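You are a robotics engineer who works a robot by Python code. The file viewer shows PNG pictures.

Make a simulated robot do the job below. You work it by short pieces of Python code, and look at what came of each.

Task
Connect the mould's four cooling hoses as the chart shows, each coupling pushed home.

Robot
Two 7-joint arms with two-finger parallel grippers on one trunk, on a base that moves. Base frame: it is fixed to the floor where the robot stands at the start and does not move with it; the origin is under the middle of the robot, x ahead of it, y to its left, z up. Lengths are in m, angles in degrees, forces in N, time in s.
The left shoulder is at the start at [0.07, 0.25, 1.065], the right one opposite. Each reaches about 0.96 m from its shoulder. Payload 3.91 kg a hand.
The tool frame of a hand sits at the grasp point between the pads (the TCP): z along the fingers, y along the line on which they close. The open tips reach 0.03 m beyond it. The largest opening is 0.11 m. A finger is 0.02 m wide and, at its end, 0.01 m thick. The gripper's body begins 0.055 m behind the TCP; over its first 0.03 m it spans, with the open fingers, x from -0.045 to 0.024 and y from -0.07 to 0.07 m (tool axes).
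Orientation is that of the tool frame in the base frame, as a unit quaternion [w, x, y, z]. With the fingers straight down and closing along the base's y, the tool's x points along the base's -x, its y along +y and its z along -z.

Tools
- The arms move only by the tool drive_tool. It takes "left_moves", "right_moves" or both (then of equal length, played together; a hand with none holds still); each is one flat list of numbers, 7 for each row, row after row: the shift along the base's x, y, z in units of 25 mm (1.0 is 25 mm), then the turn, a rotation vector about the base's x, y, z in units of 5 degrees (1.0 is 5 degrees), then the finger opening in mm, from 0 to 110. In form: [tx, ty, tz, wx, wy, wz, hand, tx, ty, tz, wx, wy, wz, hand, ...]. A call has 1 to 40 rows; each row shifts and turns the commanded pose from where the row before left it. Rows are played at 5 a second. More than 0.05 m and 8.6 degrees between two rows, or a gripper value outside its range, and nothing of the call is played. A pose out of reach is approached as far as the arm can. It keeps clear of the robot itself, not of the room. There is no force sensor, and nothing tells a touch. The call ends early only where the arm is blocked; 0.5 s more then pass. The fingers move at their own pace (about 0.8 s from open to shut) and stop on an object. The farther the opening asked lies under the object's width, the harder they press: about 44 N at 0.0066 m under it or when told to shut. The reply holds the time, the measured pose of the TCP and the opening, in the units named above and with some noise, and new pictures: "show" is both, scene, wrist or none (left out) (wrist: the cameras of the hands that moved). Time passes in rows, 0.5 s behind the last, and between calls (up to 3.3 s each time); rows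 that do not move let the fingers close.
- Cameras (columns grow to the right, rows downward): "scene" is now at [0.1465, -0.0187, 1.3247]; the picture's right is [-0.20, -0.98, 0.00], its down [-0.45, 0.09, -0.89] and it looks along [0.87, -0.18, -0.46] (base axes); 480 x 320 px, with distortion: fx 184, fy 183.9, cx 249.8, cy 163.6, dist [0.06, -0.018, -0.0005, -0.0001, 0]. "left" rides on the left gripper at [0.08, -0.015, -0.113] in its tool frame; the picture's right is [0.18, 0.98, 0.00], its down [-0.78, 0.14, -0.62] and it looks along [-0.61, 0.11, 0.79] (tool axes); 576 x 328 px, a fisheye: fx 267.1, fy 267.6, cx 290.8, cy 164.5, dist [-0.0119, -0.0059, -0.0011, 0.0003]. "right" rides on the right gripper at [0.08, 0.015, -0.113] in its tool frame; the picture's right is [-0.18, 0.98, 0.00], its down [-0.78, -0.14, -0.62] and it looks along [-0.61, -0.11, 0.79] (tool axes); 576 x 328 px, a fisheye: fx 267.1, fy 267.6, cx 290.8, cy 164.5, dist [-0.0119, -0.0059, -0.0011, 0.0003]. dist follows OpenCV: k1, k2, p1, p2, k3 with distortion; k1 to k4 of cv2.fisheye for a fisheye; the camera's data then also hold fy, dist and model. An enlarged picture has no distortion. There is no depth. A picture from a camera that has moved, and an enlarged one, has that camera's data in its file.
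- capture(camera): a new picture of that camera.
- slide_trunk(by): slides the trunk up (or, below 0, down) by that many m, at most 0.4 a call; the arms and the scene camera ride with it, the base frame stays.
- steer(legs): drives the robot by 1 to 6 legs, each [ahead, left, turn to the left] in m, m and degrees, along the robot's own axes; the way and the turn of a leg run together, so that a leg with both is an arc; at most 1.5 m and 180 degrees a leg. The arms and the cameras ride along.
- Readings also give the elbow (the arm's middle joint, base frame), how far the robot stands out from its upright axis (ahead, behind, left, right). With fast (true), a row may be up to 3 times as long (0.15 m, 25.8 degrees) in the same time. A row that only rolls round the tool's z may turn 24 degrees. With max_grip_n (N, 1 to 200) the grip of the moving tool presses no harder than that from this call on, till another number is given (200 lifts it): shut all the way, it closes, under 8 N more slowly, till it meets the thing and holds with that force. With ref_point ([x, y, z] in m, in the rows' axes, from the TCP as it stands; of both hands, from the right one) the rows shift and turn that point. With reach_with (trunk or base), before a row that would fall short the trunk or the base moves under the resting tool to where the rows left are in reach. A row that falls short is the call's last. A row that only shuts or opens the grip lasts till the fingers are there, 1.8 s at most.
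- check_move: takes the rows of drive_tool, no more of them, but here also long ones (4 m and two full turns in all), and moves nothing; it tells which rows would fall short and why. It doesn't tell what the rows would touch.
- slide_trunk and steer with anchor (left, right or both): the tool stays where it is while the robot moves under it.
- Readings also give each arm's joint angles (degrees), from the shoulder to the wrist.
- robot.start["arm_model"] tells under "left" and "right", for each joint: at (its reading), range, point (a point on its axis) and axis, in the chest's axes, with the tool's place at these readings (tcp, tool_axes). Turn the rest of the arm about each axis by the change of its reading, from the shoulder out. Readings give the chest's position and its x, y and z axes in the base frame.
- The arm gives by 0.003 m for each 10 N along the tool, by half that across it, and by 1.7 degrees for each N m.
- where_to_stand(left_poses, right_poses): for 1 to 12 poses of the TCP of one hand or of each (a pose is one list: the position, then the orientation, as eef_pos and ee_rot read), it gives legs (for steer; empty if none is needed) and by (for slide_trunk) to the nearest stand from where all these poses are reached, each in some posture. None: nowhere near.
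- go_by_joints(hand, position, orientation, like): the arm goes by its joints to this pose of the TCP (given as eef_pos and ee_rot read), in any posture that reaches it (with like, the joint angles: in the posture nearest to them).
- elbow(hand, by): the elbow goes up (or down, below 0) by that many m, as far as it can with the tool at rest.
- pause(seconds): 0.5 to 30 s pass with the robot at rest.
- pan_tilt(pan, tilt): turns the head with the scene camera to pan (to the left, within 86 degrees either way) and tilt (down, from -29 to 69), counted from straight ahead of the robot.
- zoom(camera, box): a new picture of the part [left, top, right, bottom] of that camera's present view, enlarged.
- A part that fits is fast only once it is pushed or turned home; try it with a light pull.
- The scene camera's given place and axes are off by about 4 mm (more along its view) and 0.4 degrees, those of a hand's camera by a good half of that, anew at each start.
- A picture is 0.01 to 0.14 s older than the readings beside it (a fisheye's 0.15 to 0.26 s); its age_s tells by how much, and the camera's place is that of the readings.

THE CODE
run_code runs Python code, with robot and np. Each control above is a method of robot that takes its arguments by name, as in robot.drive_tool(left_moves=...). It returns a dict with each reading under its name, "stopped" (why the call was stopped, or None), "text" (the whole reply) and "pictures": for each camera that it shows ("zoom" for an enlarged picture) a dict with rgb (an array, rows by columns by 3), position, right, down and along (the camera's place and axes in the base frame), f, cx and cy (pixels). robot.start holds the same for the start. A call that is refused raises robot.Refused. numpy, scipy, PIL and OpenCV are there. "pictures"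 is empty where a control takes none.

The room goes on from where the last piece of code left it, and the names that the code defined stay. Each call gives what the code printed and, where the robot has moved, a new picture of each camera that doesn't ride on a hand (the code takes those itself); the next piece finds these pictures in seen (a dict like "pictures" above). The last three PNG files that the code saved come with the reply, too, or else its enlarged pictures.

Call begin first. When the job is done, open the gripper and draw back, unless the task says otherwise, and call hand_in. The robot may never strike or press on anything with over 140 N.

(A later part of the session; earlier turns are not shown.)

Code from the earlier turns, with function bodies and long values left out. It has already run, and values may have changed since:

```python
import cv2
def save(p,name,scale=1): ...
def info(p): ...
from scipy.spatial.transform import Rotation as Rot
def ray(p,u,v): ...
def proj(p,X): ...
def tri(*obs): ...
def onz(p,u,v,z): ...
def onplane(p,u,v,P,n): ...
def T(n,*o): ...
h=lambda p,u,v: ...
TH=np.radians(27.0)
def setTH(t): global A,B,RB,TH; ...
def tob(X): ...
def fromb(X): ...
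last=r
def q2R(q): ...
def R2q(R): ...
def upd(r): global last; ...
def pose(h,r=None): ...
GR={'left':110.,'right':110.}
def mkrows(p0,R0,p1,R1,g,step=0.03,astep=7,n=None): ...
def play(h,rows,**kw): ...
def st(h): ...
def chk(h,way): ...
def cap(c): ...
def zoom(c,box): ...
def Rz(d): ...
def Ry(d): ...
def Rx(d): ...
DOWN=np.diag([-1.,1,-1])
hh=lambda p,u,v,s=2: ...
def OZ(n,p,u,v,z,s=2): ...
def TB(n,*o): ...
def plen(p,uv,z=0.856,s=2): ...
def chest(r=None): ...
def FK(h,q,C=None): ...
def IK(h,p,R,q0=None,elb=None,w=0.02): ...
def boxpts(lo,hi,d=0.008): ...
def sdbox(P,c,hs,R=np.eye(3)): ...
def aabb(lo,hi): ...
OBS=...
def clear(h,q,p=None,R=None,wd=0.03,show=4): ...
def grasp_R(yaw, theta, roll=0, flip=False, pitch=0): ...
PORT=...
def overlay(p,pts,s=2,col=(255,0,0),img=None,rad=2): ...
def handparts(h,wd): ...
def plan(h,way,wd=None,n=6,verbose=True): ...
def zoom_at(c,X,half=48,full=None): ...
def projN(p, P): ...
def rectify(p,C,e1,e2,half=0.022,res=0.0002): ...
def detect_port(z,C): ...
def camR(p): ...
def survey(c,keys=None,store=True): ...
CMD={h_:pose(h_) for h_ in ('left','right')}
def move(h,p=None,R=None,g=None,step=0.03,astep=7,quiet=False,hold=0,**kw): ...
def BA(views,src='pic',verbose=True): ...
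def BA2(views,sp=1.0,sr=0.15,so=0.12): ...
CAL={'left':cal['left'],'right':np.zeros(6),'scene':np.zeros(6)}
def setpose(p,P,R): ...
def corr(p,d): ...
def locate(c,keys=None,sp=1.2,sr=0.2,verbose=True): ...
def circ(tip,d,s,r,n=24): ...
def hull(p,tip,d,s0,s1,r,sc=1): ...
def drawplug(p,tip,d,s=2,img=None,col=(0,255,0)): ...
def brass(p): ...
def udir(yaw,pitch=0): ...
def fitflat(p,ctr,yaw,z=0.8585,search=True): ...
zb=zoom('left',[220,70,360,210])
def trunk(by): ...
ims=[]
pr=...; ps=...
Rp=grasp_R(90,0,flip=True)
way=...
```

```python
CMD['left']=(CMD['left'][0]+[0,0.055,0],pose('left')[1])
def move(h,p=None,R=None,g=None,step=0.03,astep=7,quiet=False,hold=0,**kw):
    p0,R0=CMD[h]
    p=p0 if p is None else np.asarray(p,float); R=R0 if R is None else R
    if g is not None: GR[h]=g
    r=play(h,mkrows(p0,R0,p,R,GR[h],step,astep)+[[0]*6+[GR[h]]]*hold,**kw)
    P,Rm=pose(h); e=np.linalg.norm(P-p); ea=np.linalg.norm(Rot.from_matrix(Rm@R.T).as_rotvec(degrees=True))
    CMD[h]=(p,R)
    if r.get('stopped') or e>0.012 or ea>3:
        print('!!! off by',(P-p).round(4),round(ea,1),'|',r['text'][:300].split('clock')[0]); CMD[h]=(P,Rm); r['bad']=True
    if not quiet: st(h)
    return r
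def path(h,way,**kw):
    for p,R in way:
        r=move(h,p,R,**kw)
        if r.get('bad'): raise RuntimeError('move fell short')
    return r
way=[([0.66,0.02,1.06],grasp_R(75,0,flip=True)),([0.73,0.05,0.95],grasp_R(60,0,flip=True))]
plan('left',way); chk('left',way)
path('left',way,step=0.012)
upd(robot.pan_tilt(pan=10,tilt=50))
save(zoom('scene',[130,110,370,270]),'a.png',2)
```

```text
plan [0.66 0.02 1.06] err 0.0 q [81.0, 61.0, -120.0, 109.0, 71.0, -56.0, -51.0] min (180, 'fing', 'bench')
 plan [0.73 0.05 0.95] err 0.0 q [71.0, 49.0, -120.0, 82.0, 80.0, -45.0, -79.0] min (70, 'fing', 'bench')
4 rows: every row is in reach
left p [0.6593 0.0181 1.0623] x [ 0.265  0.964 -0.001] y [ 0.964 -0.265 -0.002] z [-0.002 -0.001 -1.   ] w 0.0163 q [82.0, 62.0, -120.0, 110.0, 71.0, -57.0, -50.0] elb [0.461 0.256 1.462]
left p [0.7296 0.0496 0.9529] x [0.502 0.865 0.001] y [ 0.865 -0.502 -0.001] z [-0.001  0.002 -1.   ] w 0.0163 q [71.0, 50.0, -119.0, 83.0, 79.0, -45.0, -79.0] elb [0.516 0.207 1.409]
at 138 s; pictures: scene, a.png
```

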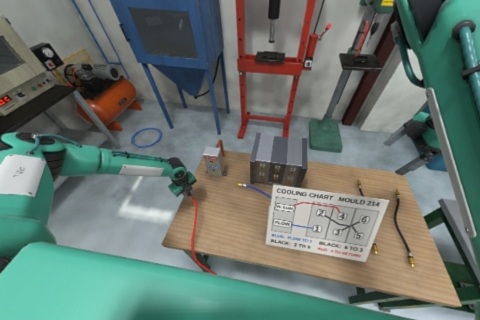

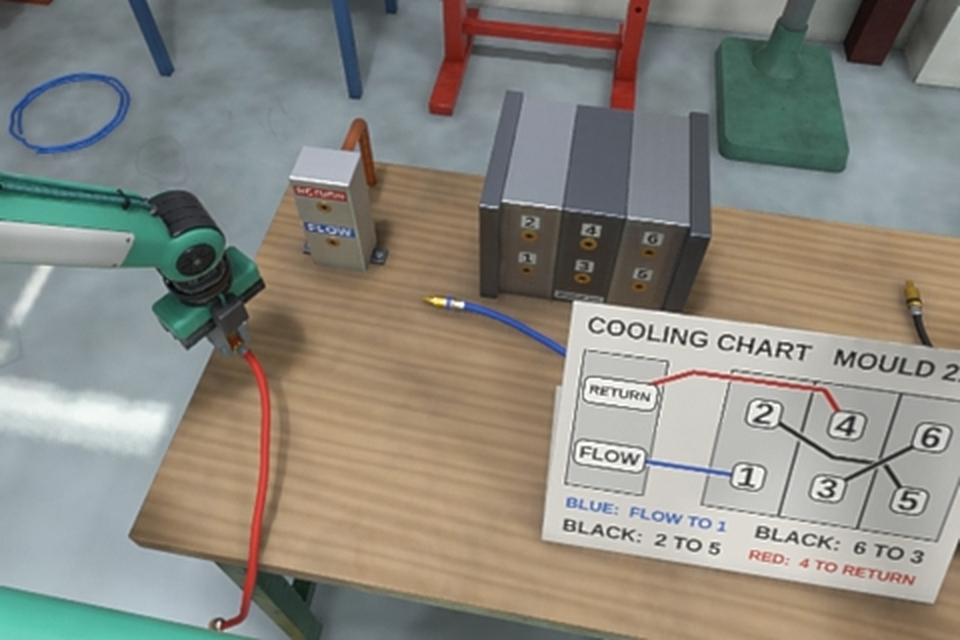

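```python
way=[([0.68,0.0,1.10],grasp_R(55,0,flip=True)),([0.64,-0.02,1.30],grasp_R(55,0,flip=True)),([0.66,-0.02,1.47],grasp_R(55,0,flip=True))]
plan('left',way); chk('left',way)
path('left',way,step=0.012)
upd(robot.pause(seconds=6))
save(cap('scene'),'a.png',2)
```

```text
plan [0.68 0.   1.1 ] err 0.0 q [85.0, 60.0, -118.0, 109.0, 75.0, -60.0, -71.0] min (97, 'fing', 'bench')
 plan [ 0.64 -0.02  1.3 ] err 0.0 q [105.0, 69.0, -110.0, 126.0, 91.0, -82.0, -68.0] min (211, 'body', 'manif')
 plan [ 0.66 -0.02  1.47] err 0.0 q [119.0, 64.0, -100.0, 118.0, 109.0, -99.0, -71.0] min (350, 'fing', 'manif')
7 rows: every row is in reach
left p [ 0.6796 -0.0001  1.1022] x [0.577 0.817 0.006] y [ 0.817 -0.577  0.002] z [ 0.005  0.003 -1.   ] w 0.0163 q [87.0, 60.0, -120.0, 111.0, 75.0, -61.0, -69.0] elb [0.474 0.248 1.477]
left p [ 0.6394 -0.021   1.3008] x [0.574 0.818 0.006] y [ 0.818 -0.575  0.002] z [ 0.005  0.003 -1.   ] w 0.0163 q [107.0, 69.0, -112.0, 128.0, 91.0, -82.0, -67.0] elb [0.423 0.278 1.545]
left p [ 0.6597 -0.0203  1.471 ] x [0.574 0.818 0.006] y [ 0.818 -0.575  0.002] z [ 0.005  0.003 -1.   ] w 0.0163 q [121.0, 65.0, -101.0, 119.0, 109.0, -99.0, -70.0] elb [0.427 0.265 1.598]
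at 160 s; pictures: scene, a.png
```

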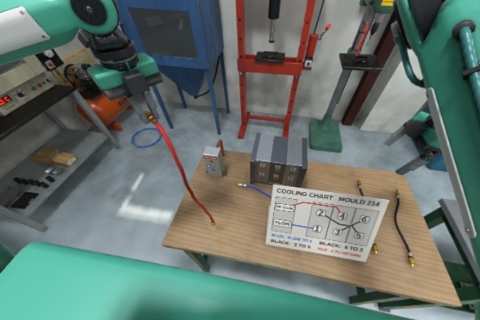

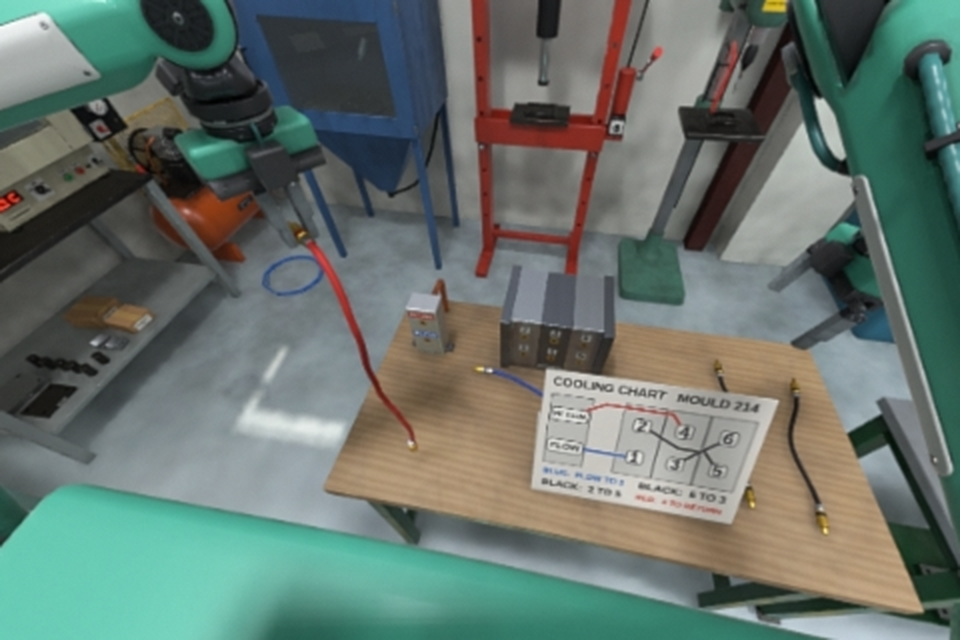

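```python
zb3=zoom('left',[220,70,360,210])
Rp=grasp_R(160,0,flip=True)
way=[([0.72,-0.05,1.48],grasp_R(110,0,flip=True)),([0.80,-0.09,1.48],Rp),([0.93,-0.10,1.48],Rp)]
plan('left',way); chk('left',way)
save(np.hstack([zb['rgb'],zb3['rgb']]),'a.png',0.8)
```

```text
plan [ 0.72 -0.05  1.48] err 0.0 q [122.0, 54.0, -105.0, 108.0, 111.0, -95.0, -18.0] min (435, 'fing', 'manif')
 plan [ 0.8  -0.09  1.48] err 0.0 q [121.0, 42.0, -110.0, 92.0, 112.0, -91.0, 27.0] min (411, 'fing', 'manif')
 plan [ 0.93 -0.1   1.48] err 0.0 q [113.0, 26.0, -110.0, 60.0, 112.0, -93.0, 11.0] min (401, 'fing', 'manif')
8 rows: every row is in reach
at 166 s; pictures: scene, a.png
```

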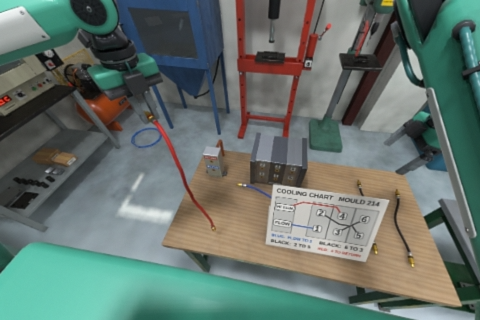

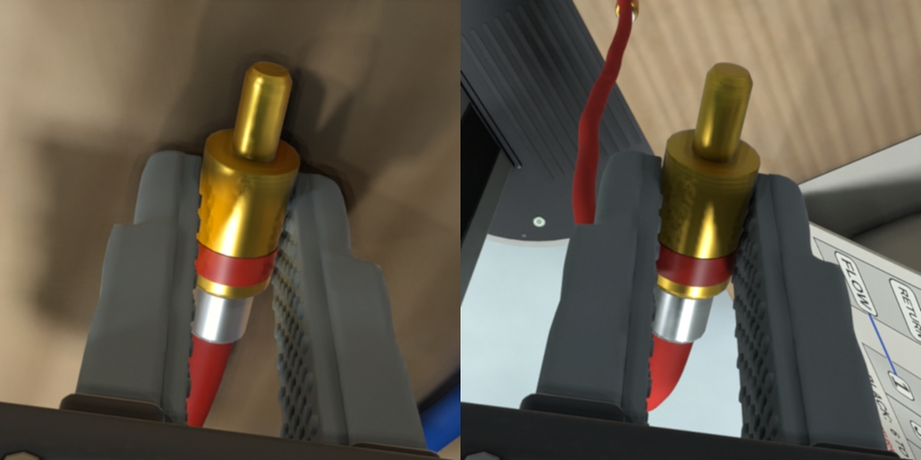

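```python
path('left',[([0.66,-0.08,1.48],Rp)],step=0.01,astep=2.5)
upd(robot.pause(seconds=5))
path('left',[([0.94,-0.10,1.47],Rp)],step=0.007)
upd(robot.pause(seconds=8))
upd(robot.pan_tilt(pan=10,tilt=40))
ps=zoom('scene',[140,100,320,220]); save(ps,'a.png',2); pl=cap('left'); save(pl,'b.png',1.5)
```

```text
left p [ 0.6602 -0.0779  1.4788] x [-0.938  0.347  0.008] y [ 0.347  0.938 -0.002] z [-0.008  0.001 -1.   ] w 0.0163 q [128.0, 56.0, -109.0, 119.0, 115.0, -92.0, 40.0] elb [0.456 0.233 1.649]
left p [ 0.9388 -0.0978  1.4709] x [-0.937  0.349  0.006] y [0.349 0.937 0.002] z [-0.005  0.004 -1.   ] w 0.0163 q [113.0, 26.0, -109.0, 59.0, 112.0, -93.0, 10.0] elb [0.605 0.069 1.639]
at 204 s; pictures: scene, a.png, b.png
```

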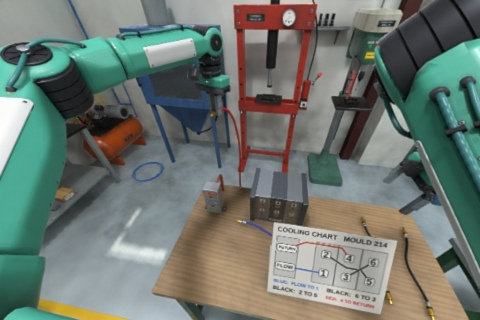

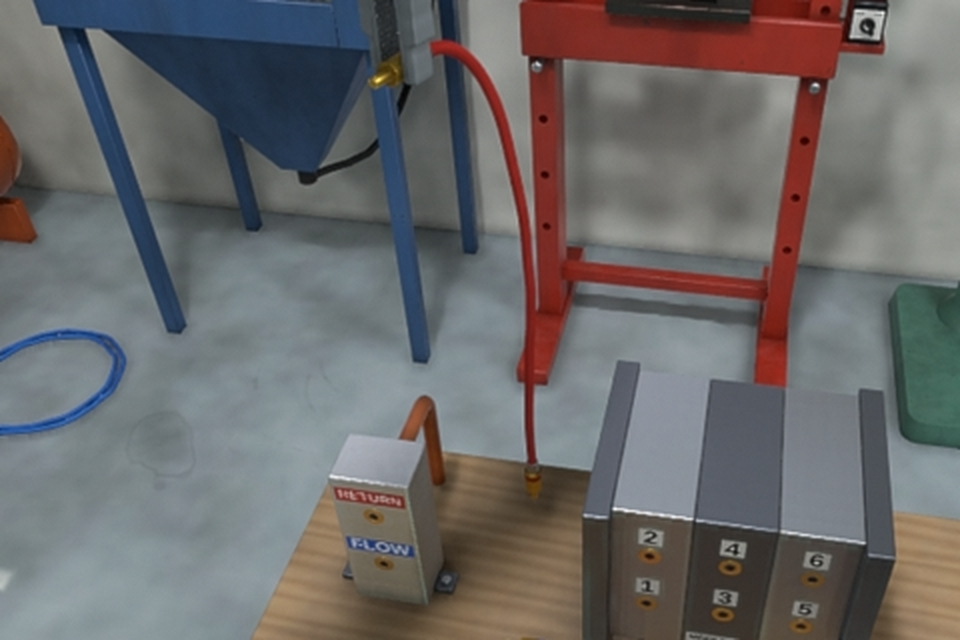

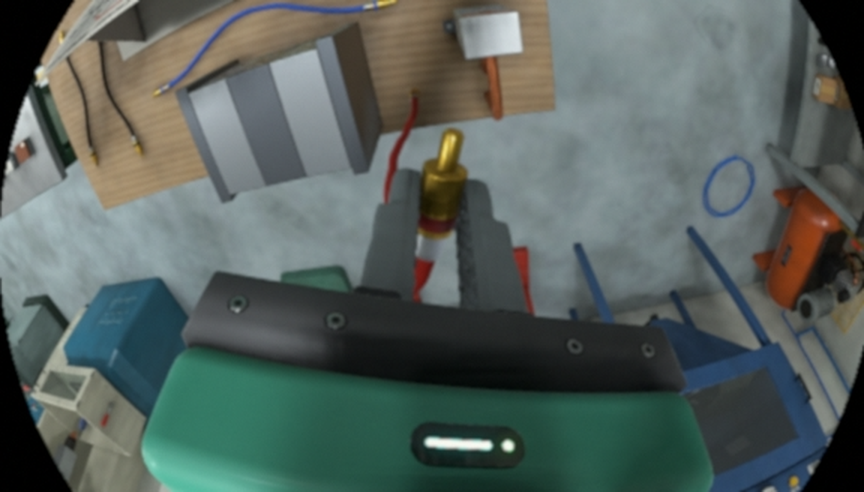

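```python
TB('tip',hh(ps,534,498),hh(pl,414,90,1.5))
way=[([0.95,-0.11,1.412],Rp),([0.88,-0.09,1.385],Rp),([0.75,-0.04,1.27],Rp),([0.64,0.01,1.10],grasp_R(155,0,flip=True)),([0.575,0.04,0.95],grasp_R(150,0,flip=True))]
plan('left',way); chk('left',way)
path('left',way[:4],step=0.01)
upd(robot.pan_tilt(pan=10,tilt=50))
save(zoom('scene',[130,110,340,250]),'a.png',2)
```

```text
tip [ 1.0351 -0.1478  0.9016] [2.6, 2.6]
 plan [ 0.95  -0.11   1.412] err 0.0 q [107.0, 25.0, -110.0, 58.0, 110.0, -88.0, 10.0] min (334, 'fing', 'manif')
 plan [ 0.88  -0.09   1.385] err 0.0 q [110.0, 36.0, -112.0, 79.0, 108.0, -84.0, 19.0] min (306, 'fing', 'manif')
 plan [ 0.75 -0.04  1.27] err 0.0 q [107.0, 53.0, -119.0, 107.0, 95.0, -73.0, 31.0] min (237, 'fing', 'manif')
 plan [0.64 0.01 1.1 ] err 0.0 q [93.0, 62.0, -130.0, 116.0, 73.0, -56.0, 33.0] min (220, 'fing', 'bench')
 plan [0.575 0.04  0.95 ] err 0.0 q [74.0, 59.0, -134.0, 106.0, 55.0, -40.0, 38.0] min (70, 'fing', 'bench')
9 rows: every row is in reach
left p [ 0.9501 -0.1071  1.4113] x [-0.937  0.349  0.004] y [0.349 0.937 0.002] z [-0.003  0.003 -1.   ] w 0.0163 q [108.0, 26.0, -110.0, 60.0, 110.0, -88.0, 10.0] elb [0.615 0.066 1.612]
left p [ 0.8792 -0.0871  1.3843] x [-0.937  0.349  0.004] y [0.349 0.937 0.002] z [-0.003  0.003 -1.   ] w 0.0163 q [111.0, 36.0, -113.0, 80.0, 108.0, -83.0, 19.0] elb [0.578 0.133 1.615]
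left p [ 0.7489 -0.0372  1.2701] x [-0.937  0.349  0.002] y [0.349 0.937 0.002] z [-0.001  0.003 -1.   ] w 0.0163 q [107.0, 54.0, -119.0, 108.0, 95.0, -73.0, 31.0] elb [0.505 0.222 1.571]
left p [0.6412 0.0115 1.0984] x [-0.904  0.427  0.002] y [0.427 0.904 0.   ] z [-0.002  0.001 -1.   ] w 0.0163 q [90.0, 64.0, -125.0, 117.0, 72.0, -59.0, 32.0] elb [0.449 0.262 1.486]
at 219 s; pictures: scene, a.png
```

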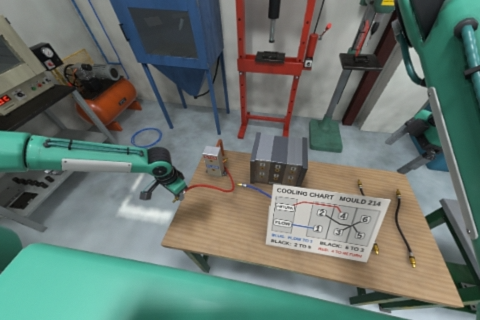

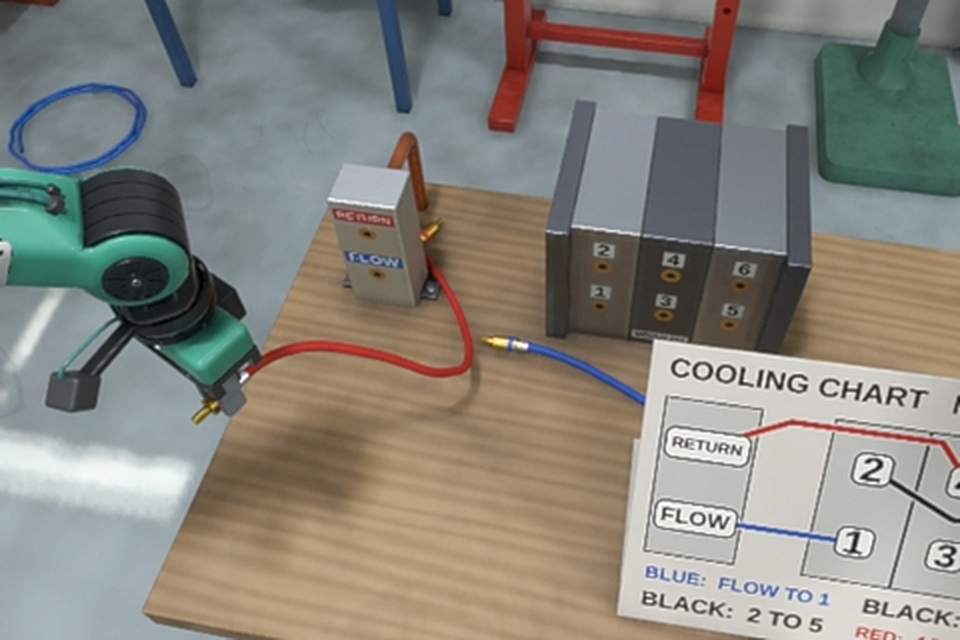

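```python
Rp=grasp_R(165,0,flip=True)
way=[([0.575,0.02,0.95],Rp),([0.56,0.02,0.8835],Rp)]
path('left',way,step=0.01)
save(zoom('scene',[130,110,340,250]),'a.png',2); save(cap('left'),'b.png',1.5)
```

```text
left p [0.5733 0.0221 0.9501] x [-0.964  0.267  0.008] y [0.267 0.964 0.001] z [-0.007  0.003 -1.   ] w 0.0163 q [67.0, 61.0, -123.0, 108.0, 54.0, -47.0, 51.0] elb [0.451 0.25  1.407]
left p [0.5576 0.0222 0.8832] x [-0.964  0.267  0.008] y [0.267 0.964 0.001] z [-0.007  0.003 -1.   ] w 0.0163 q [59.0, 55.0, -123.0, 100.0, 49.0, -41.0, 55.0] elb [0.464 0.231 1.366]
at 224 s; pictures: scene, a.png, b.png
```

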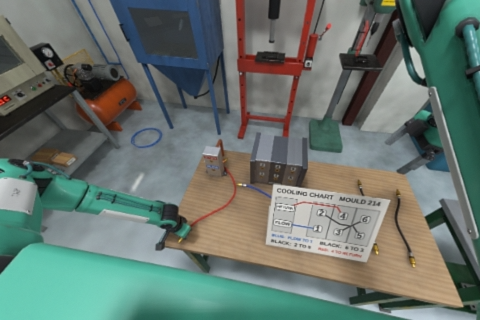

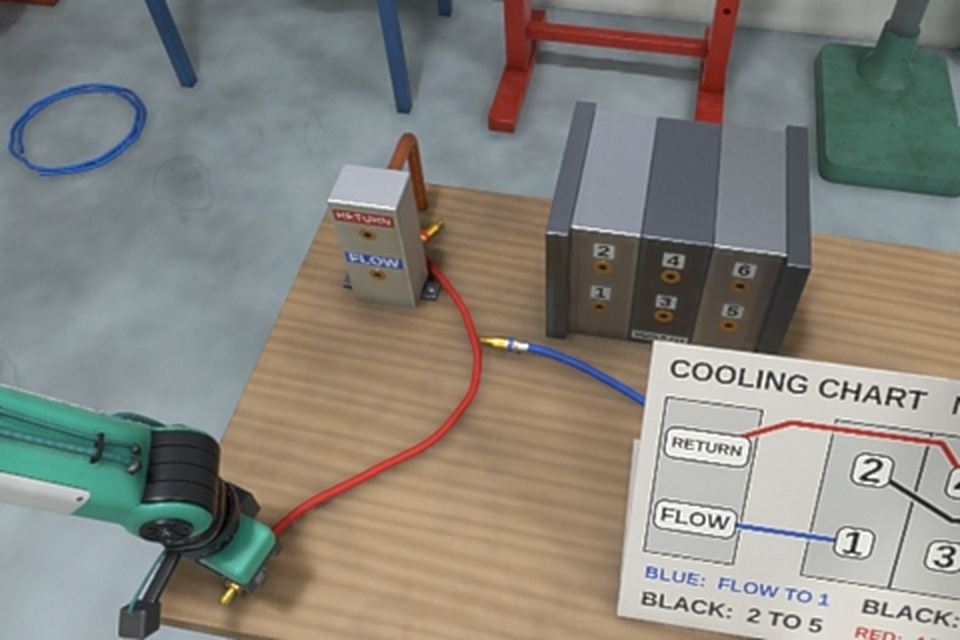

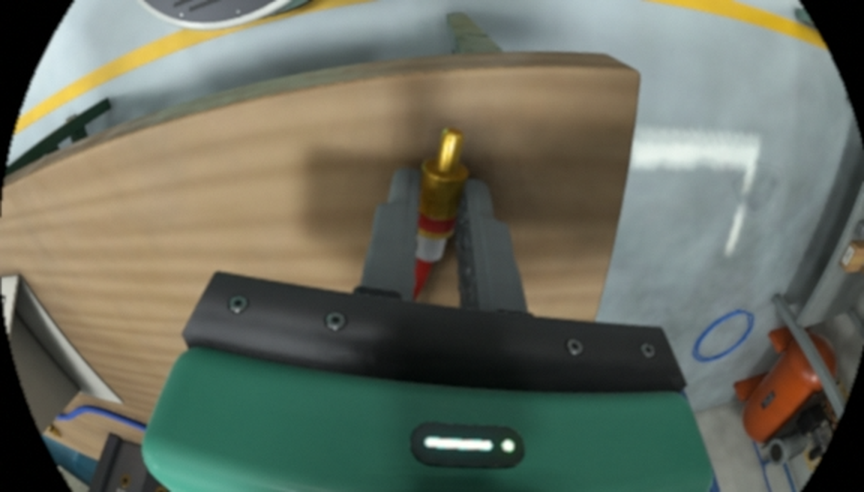

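```python
move('left',g=24,hold=3); move('left',g=40,hold=2)
path('left',[([0.57,0.02,0.95],Rp),([0.66,-0.05,1.12],Rp)])
upd(robot.pause(seconds=2))
def topview(p,a0=0.48,a1=1.15,b0=-0.55,b1=0.13,z=0.856,res=0.0008):
    a=np.arange(a1,a0,-res); b=np.arange(b1,b0,-res)
    P=np.stack(np.broadcast_arrays(a[:,None],b[None,:],z),-1)
    uv=projN(p,P).astype(np.float32); img=cv2.remap(p['rgb'],uv[...,0],uv[...,1],cv2.INTER_CUBIC)
    for x in np.arange(np.ceil(a0*10)/10,a1,0.1):
        y=int((a1-x)/res); cv2.line(img,(0,y),(img.shape[1],y),(255,255,255),1); cv2.putText(img,'%.1f'%x,(2,y-3),0,0.5,(0,0,0),1)
    for x in np.arange(np.ceil(b0*10)/10,b1,0.1):
        y=int((b1-x)/res); cv2.line(img,(y,0),(y,img.shape[0]),(255,255,255),1); cv2.putText(img,'%.1f'%x,(y+2,img.shape[0]-4),0,0.5,(0,0,0),1)
    return img
save(topview(zoom('scene',[140,120,330,275])),'a.png')
```

```text
left p [0.5566 0.023  0.8828] x [-0.964  0.267  0.008] y [ 0.267  0.964 -0.001] z [-0.008  0.001 -1.   ] w 0.0243 q [59.0, 56.0, -123.0, 100.0, 49.0, -40.0, 54.0] elb [0.465 0.231 1.367]
left p [0.5579 0.0208 0.8844] x [-0.964  0.265  0.004] y [0.265 0.964 0.   ] z [-0.004  0.001 -1.   ] w 0.0401 q [59.0, 56.0, -123.0, 100.0, 48.0, -40.0, 55.0] elb [0.46  0.233 1.365]
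left p [0.5675 0.0236 0.9515] x [-0.964  0.265  0.004] y [0.265 0.964 0.   ] z [-0.004  0.001 -1.   ] w 0.0401 q [67.0, 61.0, -123.0, 109.0, 53.0, -47.0, 52.0] elb [0.45  0.253 1.405]
left p [ 0.6586 -0.0506  1.1191] x [-0.964  0.265  0.004] y [0.265 0.964 0.   ] z [-0.004  0.001 -1.   ] w 0.0401 q [87.0, 58.0, -117.0, 118.0, 74.0, -65.0, 49.0] elb [0.491 0.24  1.475]
at 232 s; pictures: scene, a.png
```

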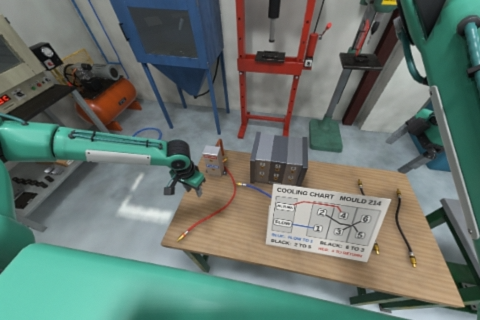

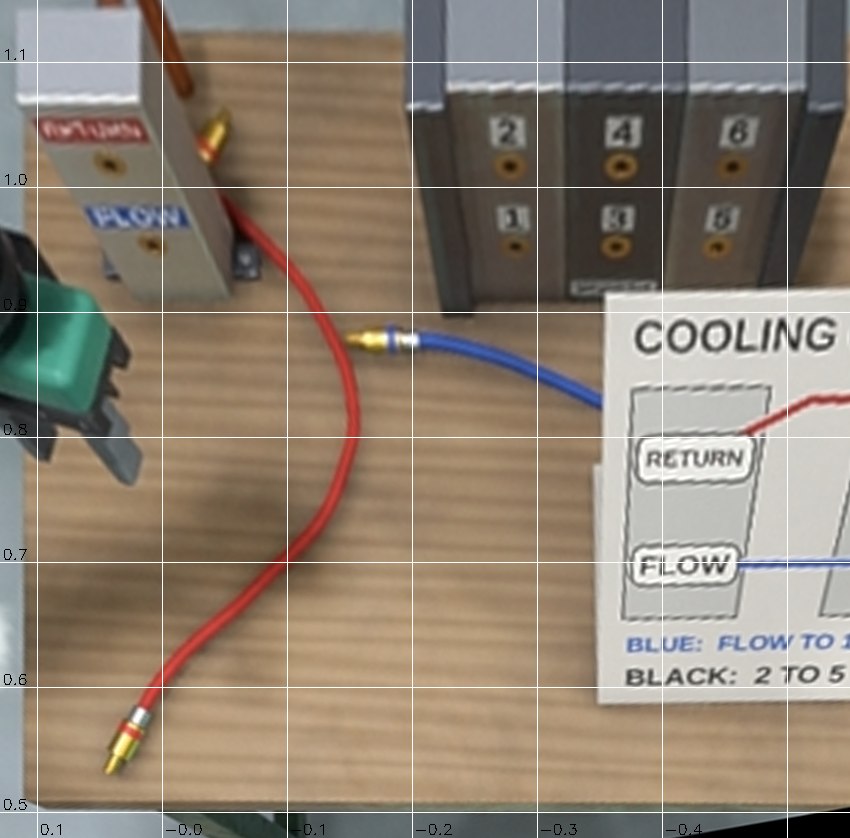

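```python
path('right',[([0.62,-0.85,1.40],Rz(20)@DOWN)])
r=upd(robot.pan_tilt(pan=-50,tilt=50)); S=r['pictures']['scene']; save(S,'a.png',2)
pr=cap('right'); zr=zoom('right',[60,0,500,200]); save(zr,'b.png',1.5)
print(last['stands out'])
```

```text
right p [ 0.6193 -0.853   1.4006] x [-0.941 -0.339 -0.001] y [-0.339  0.941  0.006] z [-0.002  0.006 -1.   ] w 0.1099 q [124.0, -15.0, 110.0, 114.0, 62.0, 70.0, 71.0] elb [ 0.584 -0.505  1.714]
[0.521, 0.29, 0.66, 0.583]
at 236 s; pictures: scene, a.png, b.png
```

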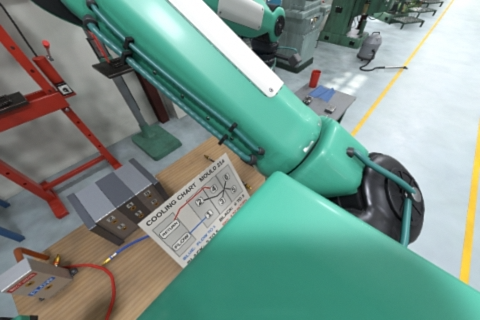

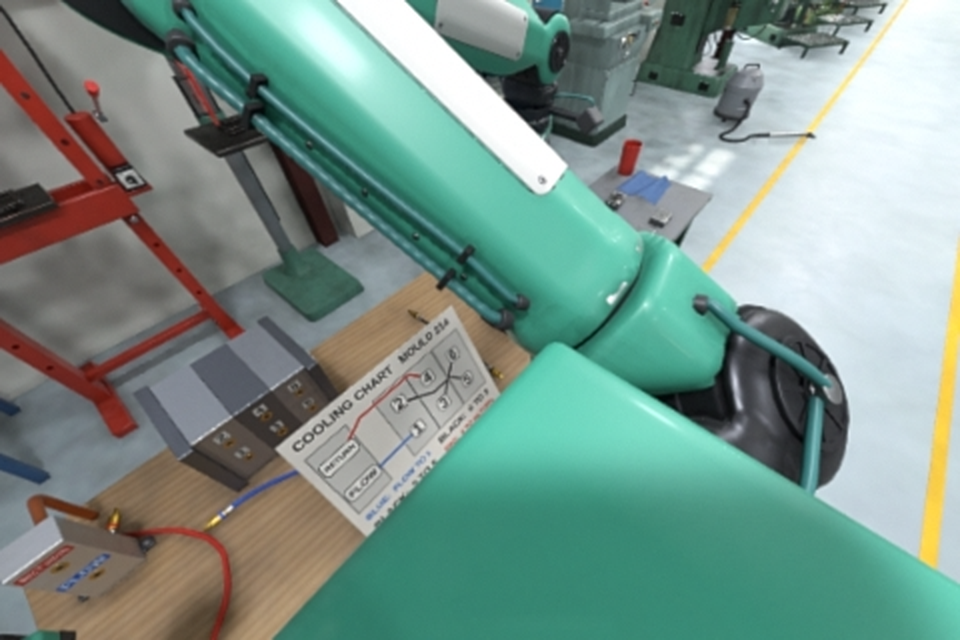

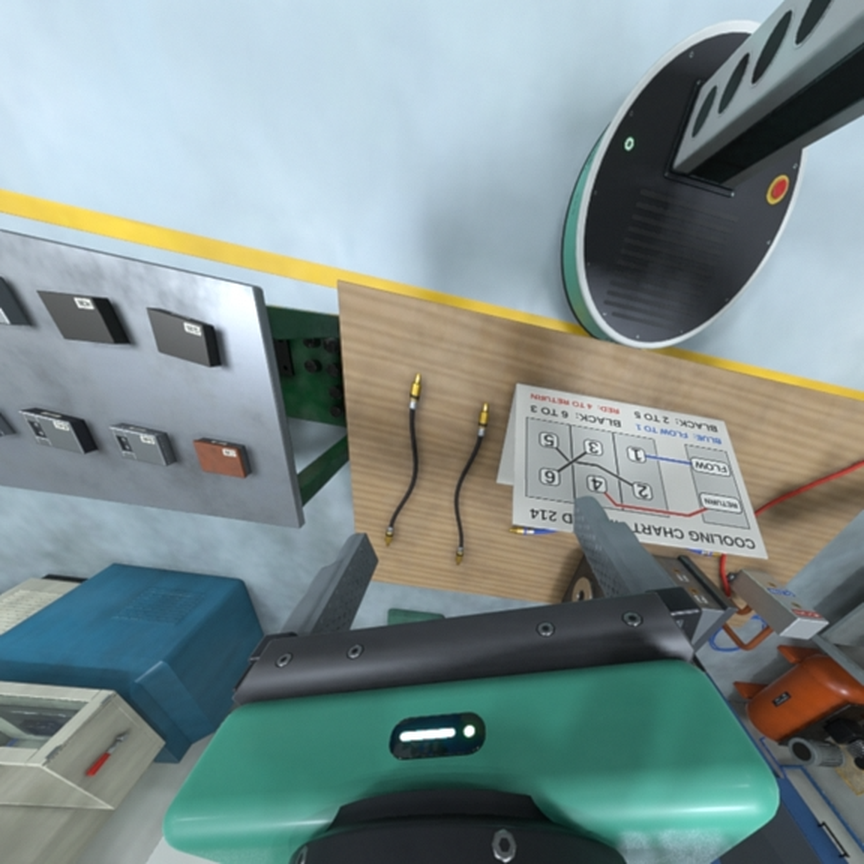

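```python
def basepose():
    x,y,hd=last['robot x, y, heading']; p=tob([x,y,0]); return p[0],p[1],hd-np.degrees(TH)
def goto(a,b,hd=-0.3):
    a0,b0,h0=basepose(); d=Rz(-h0)@np.array([a-a0,b-b0,0])
    r=upd(robot.steer(legs=[[float(d[0]),float(d[1]),float(hd-h0) if abs(hd-h0)>0.5 else 0.0]]))
    a1,b1,h1=basepose(); print('base',round(a1,4),round(b1,4),round(h1,2))
    upd(robot.pause(seconds=0.5))
    for h_ in CMD:
        p,R=CMD[h_]; p=Rz(h1-h0)@(p-[a0,b0,0])+[a1,b1,0]; R=Rz(h1-h0)@R; P,Rm=pose(h_); print(h_,'pred-read',(p-P).round(4))
        CMD[h_]=((p+P)/2,Rm)
path('left',[([0.70,-0.10,1.36],grasp_R(0,15))])
goto(0.18,-1.18)
upd(robot.pan_tilt(pan=15,tilt=45))
```

```text
left p [ 0.6996 -0.0986  1.3606] x [-0.968  0.007 -0.252] y [0.006 1.    0.005] z [ 0.252  0.003 -0.968] w 0.0401 q [106.0, 57.0, -100.0, 126.0, 85.0, -82.0, 69.0] elb [0.489 0.233 1.562]
base 0.1848 -1.1782 0.2
left pred-read [-0.0002  0.0023 -0.0005]
right pred-read [0.0026 0.007  0.0007]
at 245 s; pictures: scene
```

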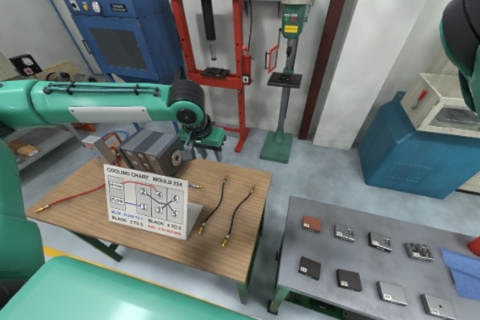

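```python
def clear_hand(h,p,R,wd=0.0163,skip=()):
    parts={k:(v@R.T+p,0) for k,v in handparts(h,wd).items()}
    parts['wrist']=((p-0.19*R[:,2])[None],0.062)
    out=[]
    for k,(P,rad) in parts.items():
        if k in skip: continue
        for o,(c,hs,Ro) in OBS.items(): out.append((round(1000*float((sdbox(P,c,hs,Ro)-rad).min())),k,o))
    return sorted(out)[:3]
for k in (5,3,1):
  for th in (20,24,30):
    for ro in (35,45,55,62):
        R=grasp_R(0,th,ro); o=[]
        for back in (0.018,0.040):
            o.append(clear_hand('left',PORT[k]-[back,0,0]-R[:,2]*0.026,R,skip=('fing',))[:2])
        print(k,th,ro,o)
```

```text
5 20 35 [[(6, 'body', 'mould'), (20, 'wrist', 'chart')], [(2, 'wrist', 'chart'), (11, 'cam', 'chart')]]
5 20 45 [[(6, 'body', 'mould'), (28, 'wrist', 'plateL')], [(16, 'cam', 'chart'), (26, 'wrist', 'chart')]]
5 20 55 [[(6, 'body', 'mould'), (20, 'wrist', 'plateL')], [(22, 'cam', 'chart'), (28, 'body', 'mould')]]
5 20 62 [[(6, 'body', 'mould'), (17, 'wrist', 'plateL')], [(27, 'cam', 'chart'), (28, 'body', 'mould')]]
5 24 35 [[(9, 'wrist', 'chart'), (13, 'body', 'mould')], [(-9, 'wrist', 'chart'), (9, 'cam', 'chart')]]
5 24 45 [[(13, 'body', 'mould'), (31, 'wrist', 'chart')], [(13, 'cam', 'chart'), (15, 'wrist', 'chart')]]
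5 24 55 [[(13, 'body', 'mould'), (34, 'wrist', 'plateL')], [(18, 'cam', 'chart'), (35, 'body', 'mould')]]
5 24 62 [[(13, 'body', 'mould'), (32, 'wrist', 'plateL')], [(23, 'cam', 'chart'), (33, 'body', 'bench')]]
5 30 35 [[(-5, 'wrist', 'chart'), (13, 'cam', 'guss')], [(-23, 'wrist', 'chart'), (1, 'cam', 'guss')]]
5 30 45 [[(15, 'wrist', 'chart'), (18, 'cam', 'guss')], [(0, 'wrist', 'chart'), (9, 'cam', 'chart')]]
5 30 55 [[(23, 'body', 'mould'), (27, 'cam', 'guss')], [(14, 'cam', 'chart'), (23, 'wrist', 'chart')]]
5 30 62 [[(23, 'body', 'mould'), (30, 'body', 'bench')], [(17, 'cam', 'chart'), (30, 'body', 'bench')]]
3 20 35 [[(5, 'body', 'mould'), (10, 'body', 'plateL')], [(27, 'body', 'mould'), (29, 'body', 'plateL')]]
3 20 45 [[(3, 'body', 'plateL'), (5, 'body', 'mould')], [(22, 'body', 'plateL'), (27, 'body', 'mould')]]
3 20 55 [[(0, 'body', 'plateL'), (5, 'body', 'mould')], [(18, 'body', 'plateL'), (27, 'body', 'mould')]]
3 20 62 [[(-2, 'body', 'plateL'), (5, 'body', 'mould')], [(17, 'body', 'plateL'), (27, 'body', 'mould')]]
3 24 35 [[(12, 'body', 'mould'), (16, 'body', 'plateL')], [(23, 'cam', 'chart'), (34, 'body', 'mould')]]
3 24 45 [[(10, 'body', 'plateL'), (12, 'body', 'mould')], [(29, 'body', 'plateL'), (34, 'body', 'mould')]]
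3 24 55 [[(6, 'body', 'plateL'), (12, 'body', 'mould')], [(25, 'body', 'plateL'), (34, 'body', 'mould')]]
3 24 62 [[(4, 'body', 'plateL'), (12, 'body', 'mould')], [(23, 'body', 'plateL'), (33, 'body', 'bench')]]
3 30 35 [[(22, 'body', 'mould'), (25, 'body', 'plateL')], [(14, 'cam', 'chart'), (37, 'wrist', 'chart')]]
3 30 45 [[(21, 'body', 'plateL'), (22, 'body', 'mould')], [(28, 'cam', 'chart'), (38, 'body', 'plateL')]]
3 30 55 [[(16, 'body', 'plateL'), (22, 'body', 'mould')], [(34, 'body', 'plateL'), (39, 'cam', 'chart')]]
3 30 62 [[(14, 'body', 'plateL'), (22, 'body', 'mould')], [(30, 'body', 'bench'), (32, 'body', 'plateL')]]
1 20 35 [[(-10, 'body', 'plateL'), (5, 'body', 'mould')], [(12, 'body', 'plateL'), (27, 'body', 'mould')]]
1 20 45 [[(-10, 'body', 'plateL'), (10, 'body', 'mould')], [(12, 'body', 'plateL'), (28, 'body', 'mould')]]
1 20 55 [[(-5, 'body', 'plateL'), (23, 'body', 'mould')], [(12, 'body', 'plateL'), (36, 'body', 'mould')]]
1 20 62 [[(2, 'body', 'plateL'), (23, 'body', 'mould')], [(13, 'body', 'plateL'), (35, 'body', 'bench')]]
1 24 35 [[(-3, 'body', 'plateL'), (12, 'body', 'mould')], [(19, 'body', 'plateL'), (34, 'body', 'mould')]]
1 24 45 [[(-3, 'body', 'plateL'), (15, 'body', 'mould')], [(19, 'body', 'plateL'), (35, 'body', 'mould')]]
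1 24 55 [[(-3, 'body', 'plateL'), (27, 'body', 'mould')], [(19, 'body', 'plateL'), (41, 'body', 'mould')]]
1 24 62 [[(4, 'body', 'plateL'), (29, 'body', 'mould')], [(19, 'body', 'plateL'), (33, 'body', 'bench')]]
1 30 35 [[(7, 'body', 'plateL'), (22, 'body', 'mould')], [(29, 'body', 'plateL'), (44, 'body', 'mould')]]
1 30 45 [[(7, 'body', 'plateL'), (24, 'body', 'mould')], [(29, 'body', 'plateL'), (45, 'body', 'mould')]]
1 30 55 [[(7, 'body', 'plateL'), (32, 'body', 'mould')], [(29, 'body', 'plateL'), (41, 'body', 'bench')]]
1 30 62 [[(9, 'body', 'plateL'), (30, 'body', 'bench')], [(29, 'body', 'plateL'), (30, 'body', 'bench')]]
at 245 s; pictures: none, as the robot has not moved
```

```python
def grasp_pose(c,yaw,th,flip=False,sg=0.033,gap=0.001,roll=0):
    R=grasp_R(yaw,th,roll,flip); t=np.radians(abs(th))
    hz=0.85+gap+0.03*np.cos(t)+0.01*np.sin(t)      # TCP height
    dz=(hz-c[2])/np.cos(t)
    return c+udir(yaw)*(0.031-sg)-R[:,2]*dz,R
trunk(-0.17)
ctr=np.array([0.963,-1.006,0.8585])
pg,Rg=grasp_pose(ctr,-12,22)
way=[([0.85,-1.0,1.15],Rg),(pg+[-0.01,0,0.07],Rg)]
plan('left',way+[(pg,Rg)]); chk('left',way+[(pg,Rg)])
```

```text
trunk -0.1679 [-0.767, 0.173]
 plan [ 0.85 -1.    1.15] err 0.0 q [97.0, 40.0, -101.0, 100.0, 78.0, -68.0, 51.0] min (148, 'fing', 'chart')
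 plan [ 0.942 -1.004  0.953] err 0.0 q [80.0, 27.0, -105.0, 70.0, 73.0, -51.0, 41.0] min (63, 'fore', 'chart')
 plan [ 0.952 -1.004  0.883] err 0.0 q [74.0, 23.0, -106.0, 60.0, 73.0, -45.0, 37.0] min (1, 'fing', 'bench')
6 rows: every row is in reach
at 248 s; pictures: scene
```

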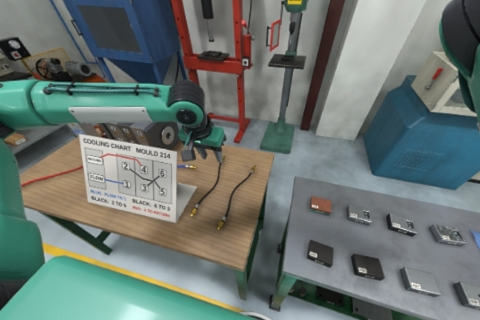

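```python
def see_plug(ctr,yaw,h='left',half=55,z=0.8585):
    zz=corr(zoom_at(h,ctr,half=half),CAL[h]); c,yw=fitflat(zz,ctr,yaw,z); print('plug',c,round(yw,1))
    return c,yw,drawplug(zz,c+udir(yw)*0.031,udir(yw),s=1)
path('left',way[:1],g=40); path('left',way[1:],hold=3)
print('clear',clear('left',last['left_joint angles'],*pose('left'),wd=.04))
c,yw,im1=see_plug(ctr,-12)
pg,Rg=grasp_pose(c,yw,22)
path('left',[(pg+[0,0,0.022],Rg)],hold=3,step=0.015)
print('clear',clear('left',last['left_joint angles'],*pose('left'),wd=.04))
c,yw,im2=see_plug(c,yw)
save(np.hstack([im1,im2]),'a.png')
```

```text
left p [ 0.8529 -1.003   1.1487] x [-0.909  0.192 -0.37 ] y [ 0.208  0.978 -0.002] z [ 0.362 -0.079 -0.929] w 0.0401 q [96.0, 41.0, -100.0, 100.0, 77.0, -69.0, 51.0] elb [ 0.57  -0.685  1.367]
left p [ 0.9414 -1.0053  0.9527] x [-0.906  0.195 -0.375] y [0.209 0.978 0.004] z [ 0.367 -0.075 -0.927] w 0.0401 q [80.0, 28.0, -104.0, 72.0, 72.0, -52.0, 41.0] elb [ 0.611 -0.758  1.261]
clear [(60, 'fore', 'chart'), (71, 'fing', 'bench'), (118, 'upper', 'chart'), (144, 'body', 'bench')]
plug [ 0.9649 -1.0023  0.8585] -8.2
left p [ 0.9538 -1.0017  0.9027] x [-0.918  0.136 -0.372] y [0.147 0.989 0.   ] z [ 0.368 -0.054 -0.928] w 0.0401 q [76.0, 24.0, -105.0, 64.0, 71.0, -48.0, 43.0] elb [ 0.612 -0.782  1.236]
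clear [(21, 'fing', 'bench'), (43, 'fore', 'chart'), (94, 'upper', 'chart'), (94, 'body', 'bench')]
plug [ 0.9646 -1.0024  0.8585] -8.0
at 254 s; pictures: scene, a.png
```

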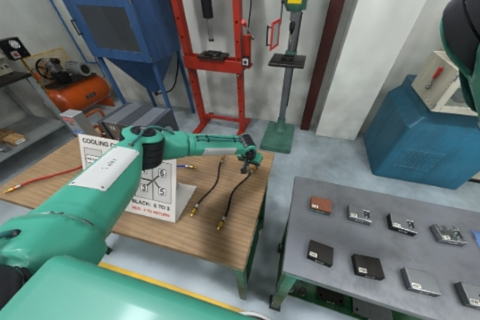

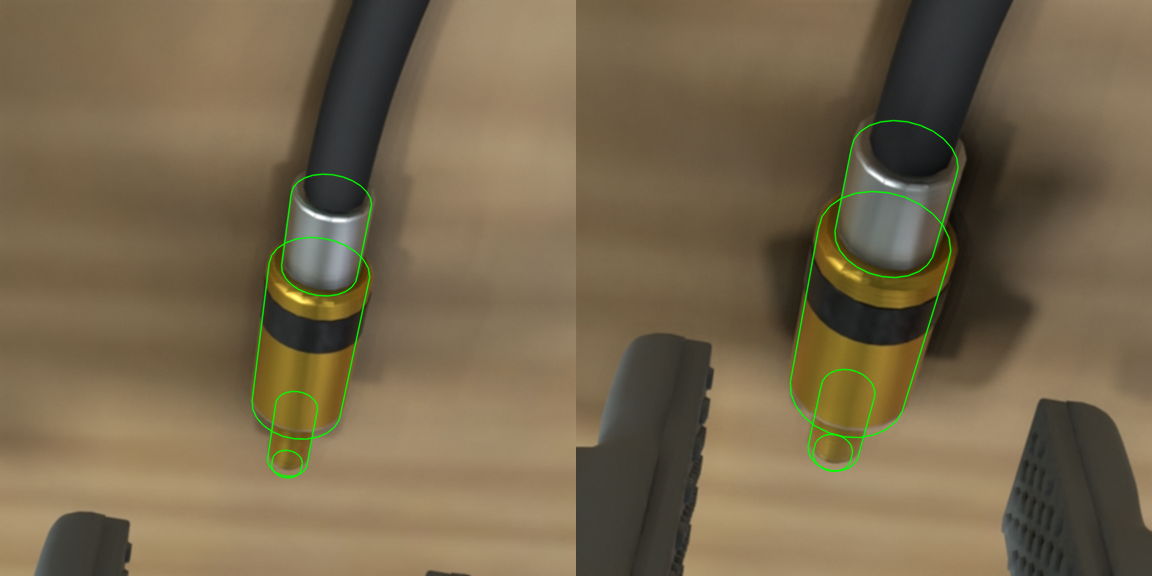

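```python
pg,Rg=grasp_pose(c,yw,22,gap=0.001)
path('left',[(pg,Rg)],hold=2,step=0.008,g=34)
za=zoom('left',[220,70,360,210])
move('left',g=0,hold=2)
zb=zoom('left',[220,70,360,210])
path('left',[(pg+[-0.01,0,0.06],Rg)],step=0.015,hold=2)
zc=zoom('left',[220,70,360,210])
save(np.hstack([za['rgb'],zb['rgb'],zc['rgb']]),'a.png',0.8)
```

```text
left p [ 0.9532 -1.0027  0.8818] x [-0.918  0.136 -0.372] y [0.147 0.989 0.   ] z [ 0.368 -0.054 -0.928] w 0.0343 q [74.0, 23.0, -105.0, 62.0, 70.0, -47.0, 42.0] elb [ 0.613 -0.788  1.221]
left p [ 0.9536 -1.003   0.8814] x [-0.92   0.129 -0.371] y [0.138 0.99  0.001] z [ 0.367 -0.05  -0.929] w 0.0164 q [74.0, 23.0, -105.0, 62.0, 70.0, -47.0, 43.0] elb [ 0.612 -0.789  1.223]
left p [ 0.9431 -1.0044  0.9427] x [-0.92   0.129 -0.371] y [0.138 0.99  0.001] z [ 0.367 -0.05  -0.929] w 0.0164 q [80.0, 27.0, -106.0, 71.0, 71.0, -52.0, 46.0] elb [ 0.61  -0.764  1.26 ]
at 258 s; pictures: scene, a.png
```

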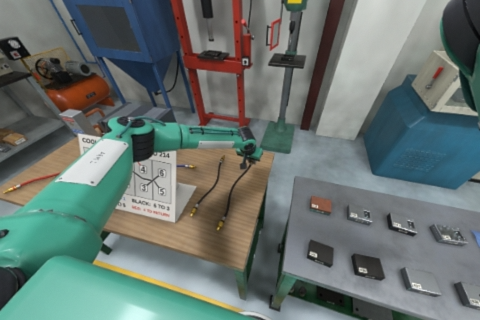

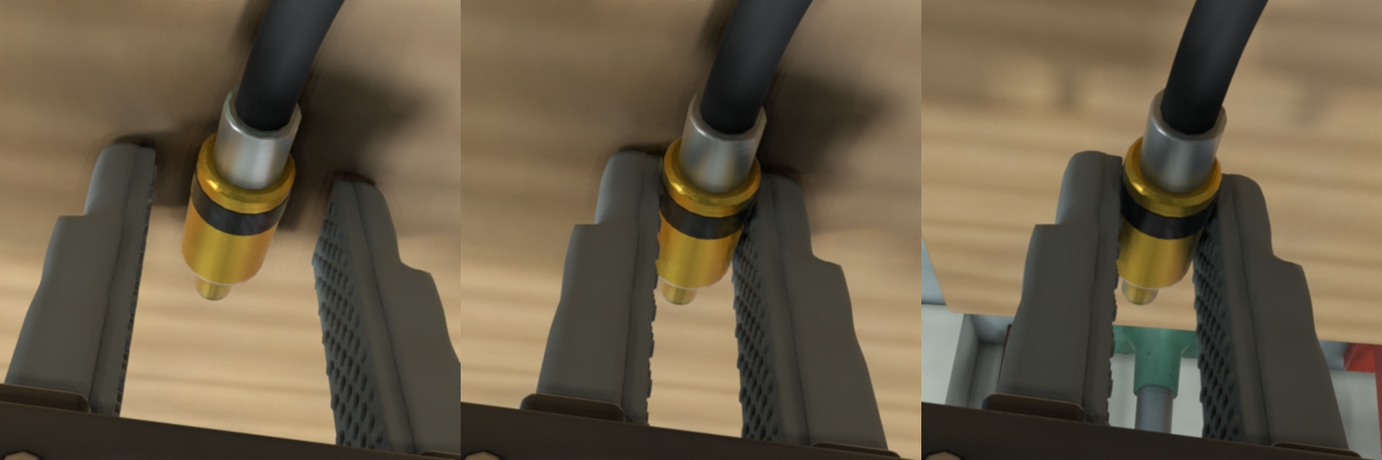

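```python
REF_A=zc
path('left',[([0.88,-0.99,1.10],grasp_R(0,22)),([0.80,-0.98,1.30],grasp_R(0,22))],step=0.015)
trunk(0.17)
upd(robot.pause(seconds=2))
save(cap('scene'),'a.png',2)
```

```text
left p [ 0.8803 -0.9929  1.1003] x [-0.928  0.003 -0.372] y [ 0.005  1.    -0.005] z [ 0.372 -0.006 -0.928] w 0.0164 q [94.0, 38.0, -103.0, 94.0, 73.0, -68.0, 61.0] elb [ 0.586 -0.703  1.346]
left p [ 0.8004 -0.9812  1.2992] x [-0.928  0.003 -0.372] y [ 0.005  1.    -0.005] z [ 0.372 -0.006 -0.928] w 0.0164 q [110.0, 44.0, -94.0, 107.0, 87.0, -85.0, 62.0] elb [ 0.537 -0.665  1.437]
trunk 0.1653 [-0.937, 0.003]
at 269 s; pictures: scene, a.png
```

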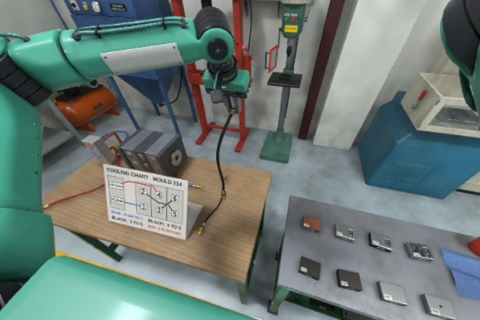

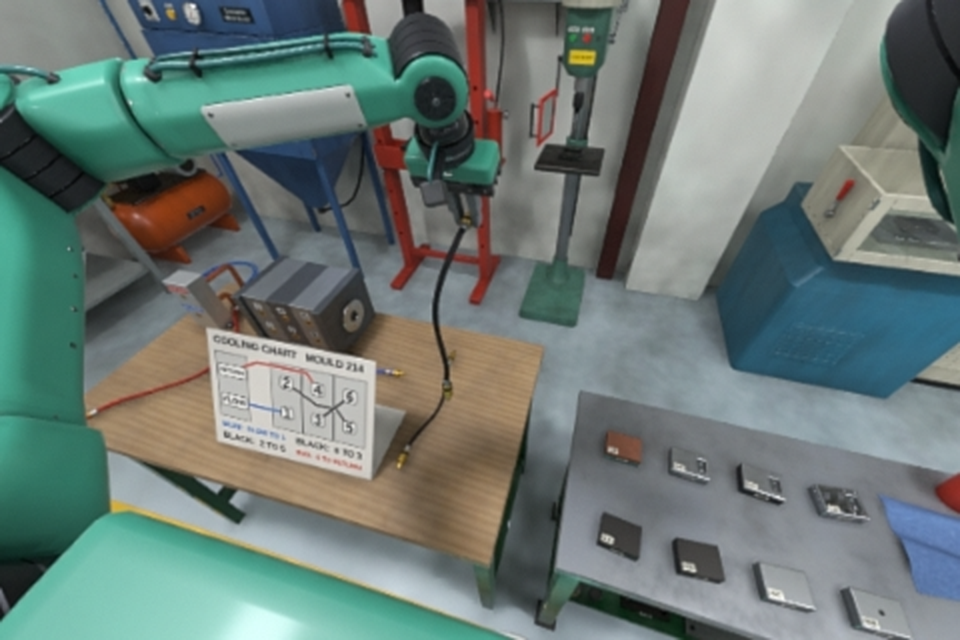

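```python
goto(0.19,-0.34)
upd(robot.pan_tilt(pan=5,tilt=40))
st('left');st('right')
def lookR(h,cam,target,ang=25,up=None):
    # tool pose with camera at cam, target 'ang' deg from tool z (toward -x), tool y level
    s=-1 if h=='left' else 1
    v=np.asarray(target,float)-cam; v/=np.linalg.norm(v)
    y=np.cross([0,0,1.],v) if up is None else np.cross(up,v); y/=np.linalg.norm(y)
    z=Rot.from_rotvec(y*np.radians(ang)).apply(v); x=np.cross(y,z); R=np.array([x,y,z]).T
    return np.asarray(cam)-R@np.array([.08,s*.015,-.113]),R
Pl,Rl=CMD['left']
tgt=np.array([0.80,-0.20,1.30])
po,Ro=lookR('right',np.array([0.82,-0.55,1.40]),tgt,25); print(po,Ro)
plan('right',[([0.75,-0.7,1.4],Rz(60)@Ry(-30)@DOWN),(po,Ro)]); chk('right',[([0.75,-0.7,1.4],Rz(60)@Ry(-30)@DOWN),(po,Ro)])
```

```text
base 0.1868 -0.339 0.5
left pred-read [0.0001 0.0004 0.0013]
right pred-read [0.0009 0.0021 0.0008]
left p [ 0.8008 -0.138   1.4688] x [-0.928 -0.002 -0.372] y [-0.003  1.     0.002] z [ 0.372  0.003 -0.928] w 0.0164 q [111.0, 44.0, -95.0, 107.0, 88.0, -85.0, 62.0] elb [0.533 0.175 1.605]
right p [ 0.6226 -0.8492  1.3988] x [-0.934 -0.356 -0.001] y [-0.356  0.934  0.006] z [-0.002  0.006 -1.   ] w 0.1099 q [124.0, -15.0, 110.0, 114.0, 62.0, 70.0, 71.0] elb [ 0.586 -0.508  1.715]
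[ 0.8271 -0.4116  1.3864] [[ 0.0374 -0.9984 -0.0431]
 [-0.6539 -0.057   0.7544]
 [-0.7556  0.     -0.655 ]]
 plan [ 0.75 -0.7   1.4 ] err 0.0 q [132.0, -15.0, 131.0, 108.0, 78.0, 77.0, 44.0] min (248, 'fing', 'chart')
 plan [ 0.827 -0.412  1.386] err 38.7 q [121.0, -23.0, 147.0, 81.0, 87.0, 98.0, 45.0] min (242, 'fing', 'chart')
5 rows: right hand would fall short: row 4, 5 (row 4: the arm would meet the robot's body; short by 0.072 m and 9.0 degrees; another posture of the arm reaches the last pose; with reach_with the robot looks for a place from which the rows are in reach)
at 278 s; pictures: scene
```

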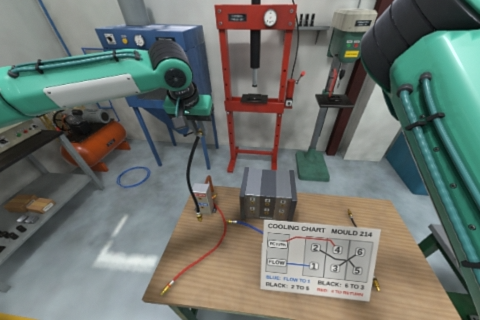

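```python
Rt=Rz(45)@DOWN; pt=np.array([0.68,-0.85,1.42])
q,e=IK('right',pt,Rt,[100,60,-90,110,90,-95,10]); print(q.round(),e,FK('right',q)[2][3])
try:
    r=upd(robot.go_by_joints(hand='right',position=[float(x) for x in fromb(pt)],orientation=[float(x) for x in R2q(RB@Rt)],like=[float(x) for x in q]))
    print(r['text'][:200]); CMD['right']=(pt,Rt); st('right'); st('left')
except robot.Refused as ex: print('refused',ex)
```

```text
[ 103.   81.  -88.  104.   96. -104.  -20.] 0.005266787658434606 [ 0.3456 -0.9821  1.5203]
refused it found no way there; nothing moved
at 278 s; pictures: scene
```

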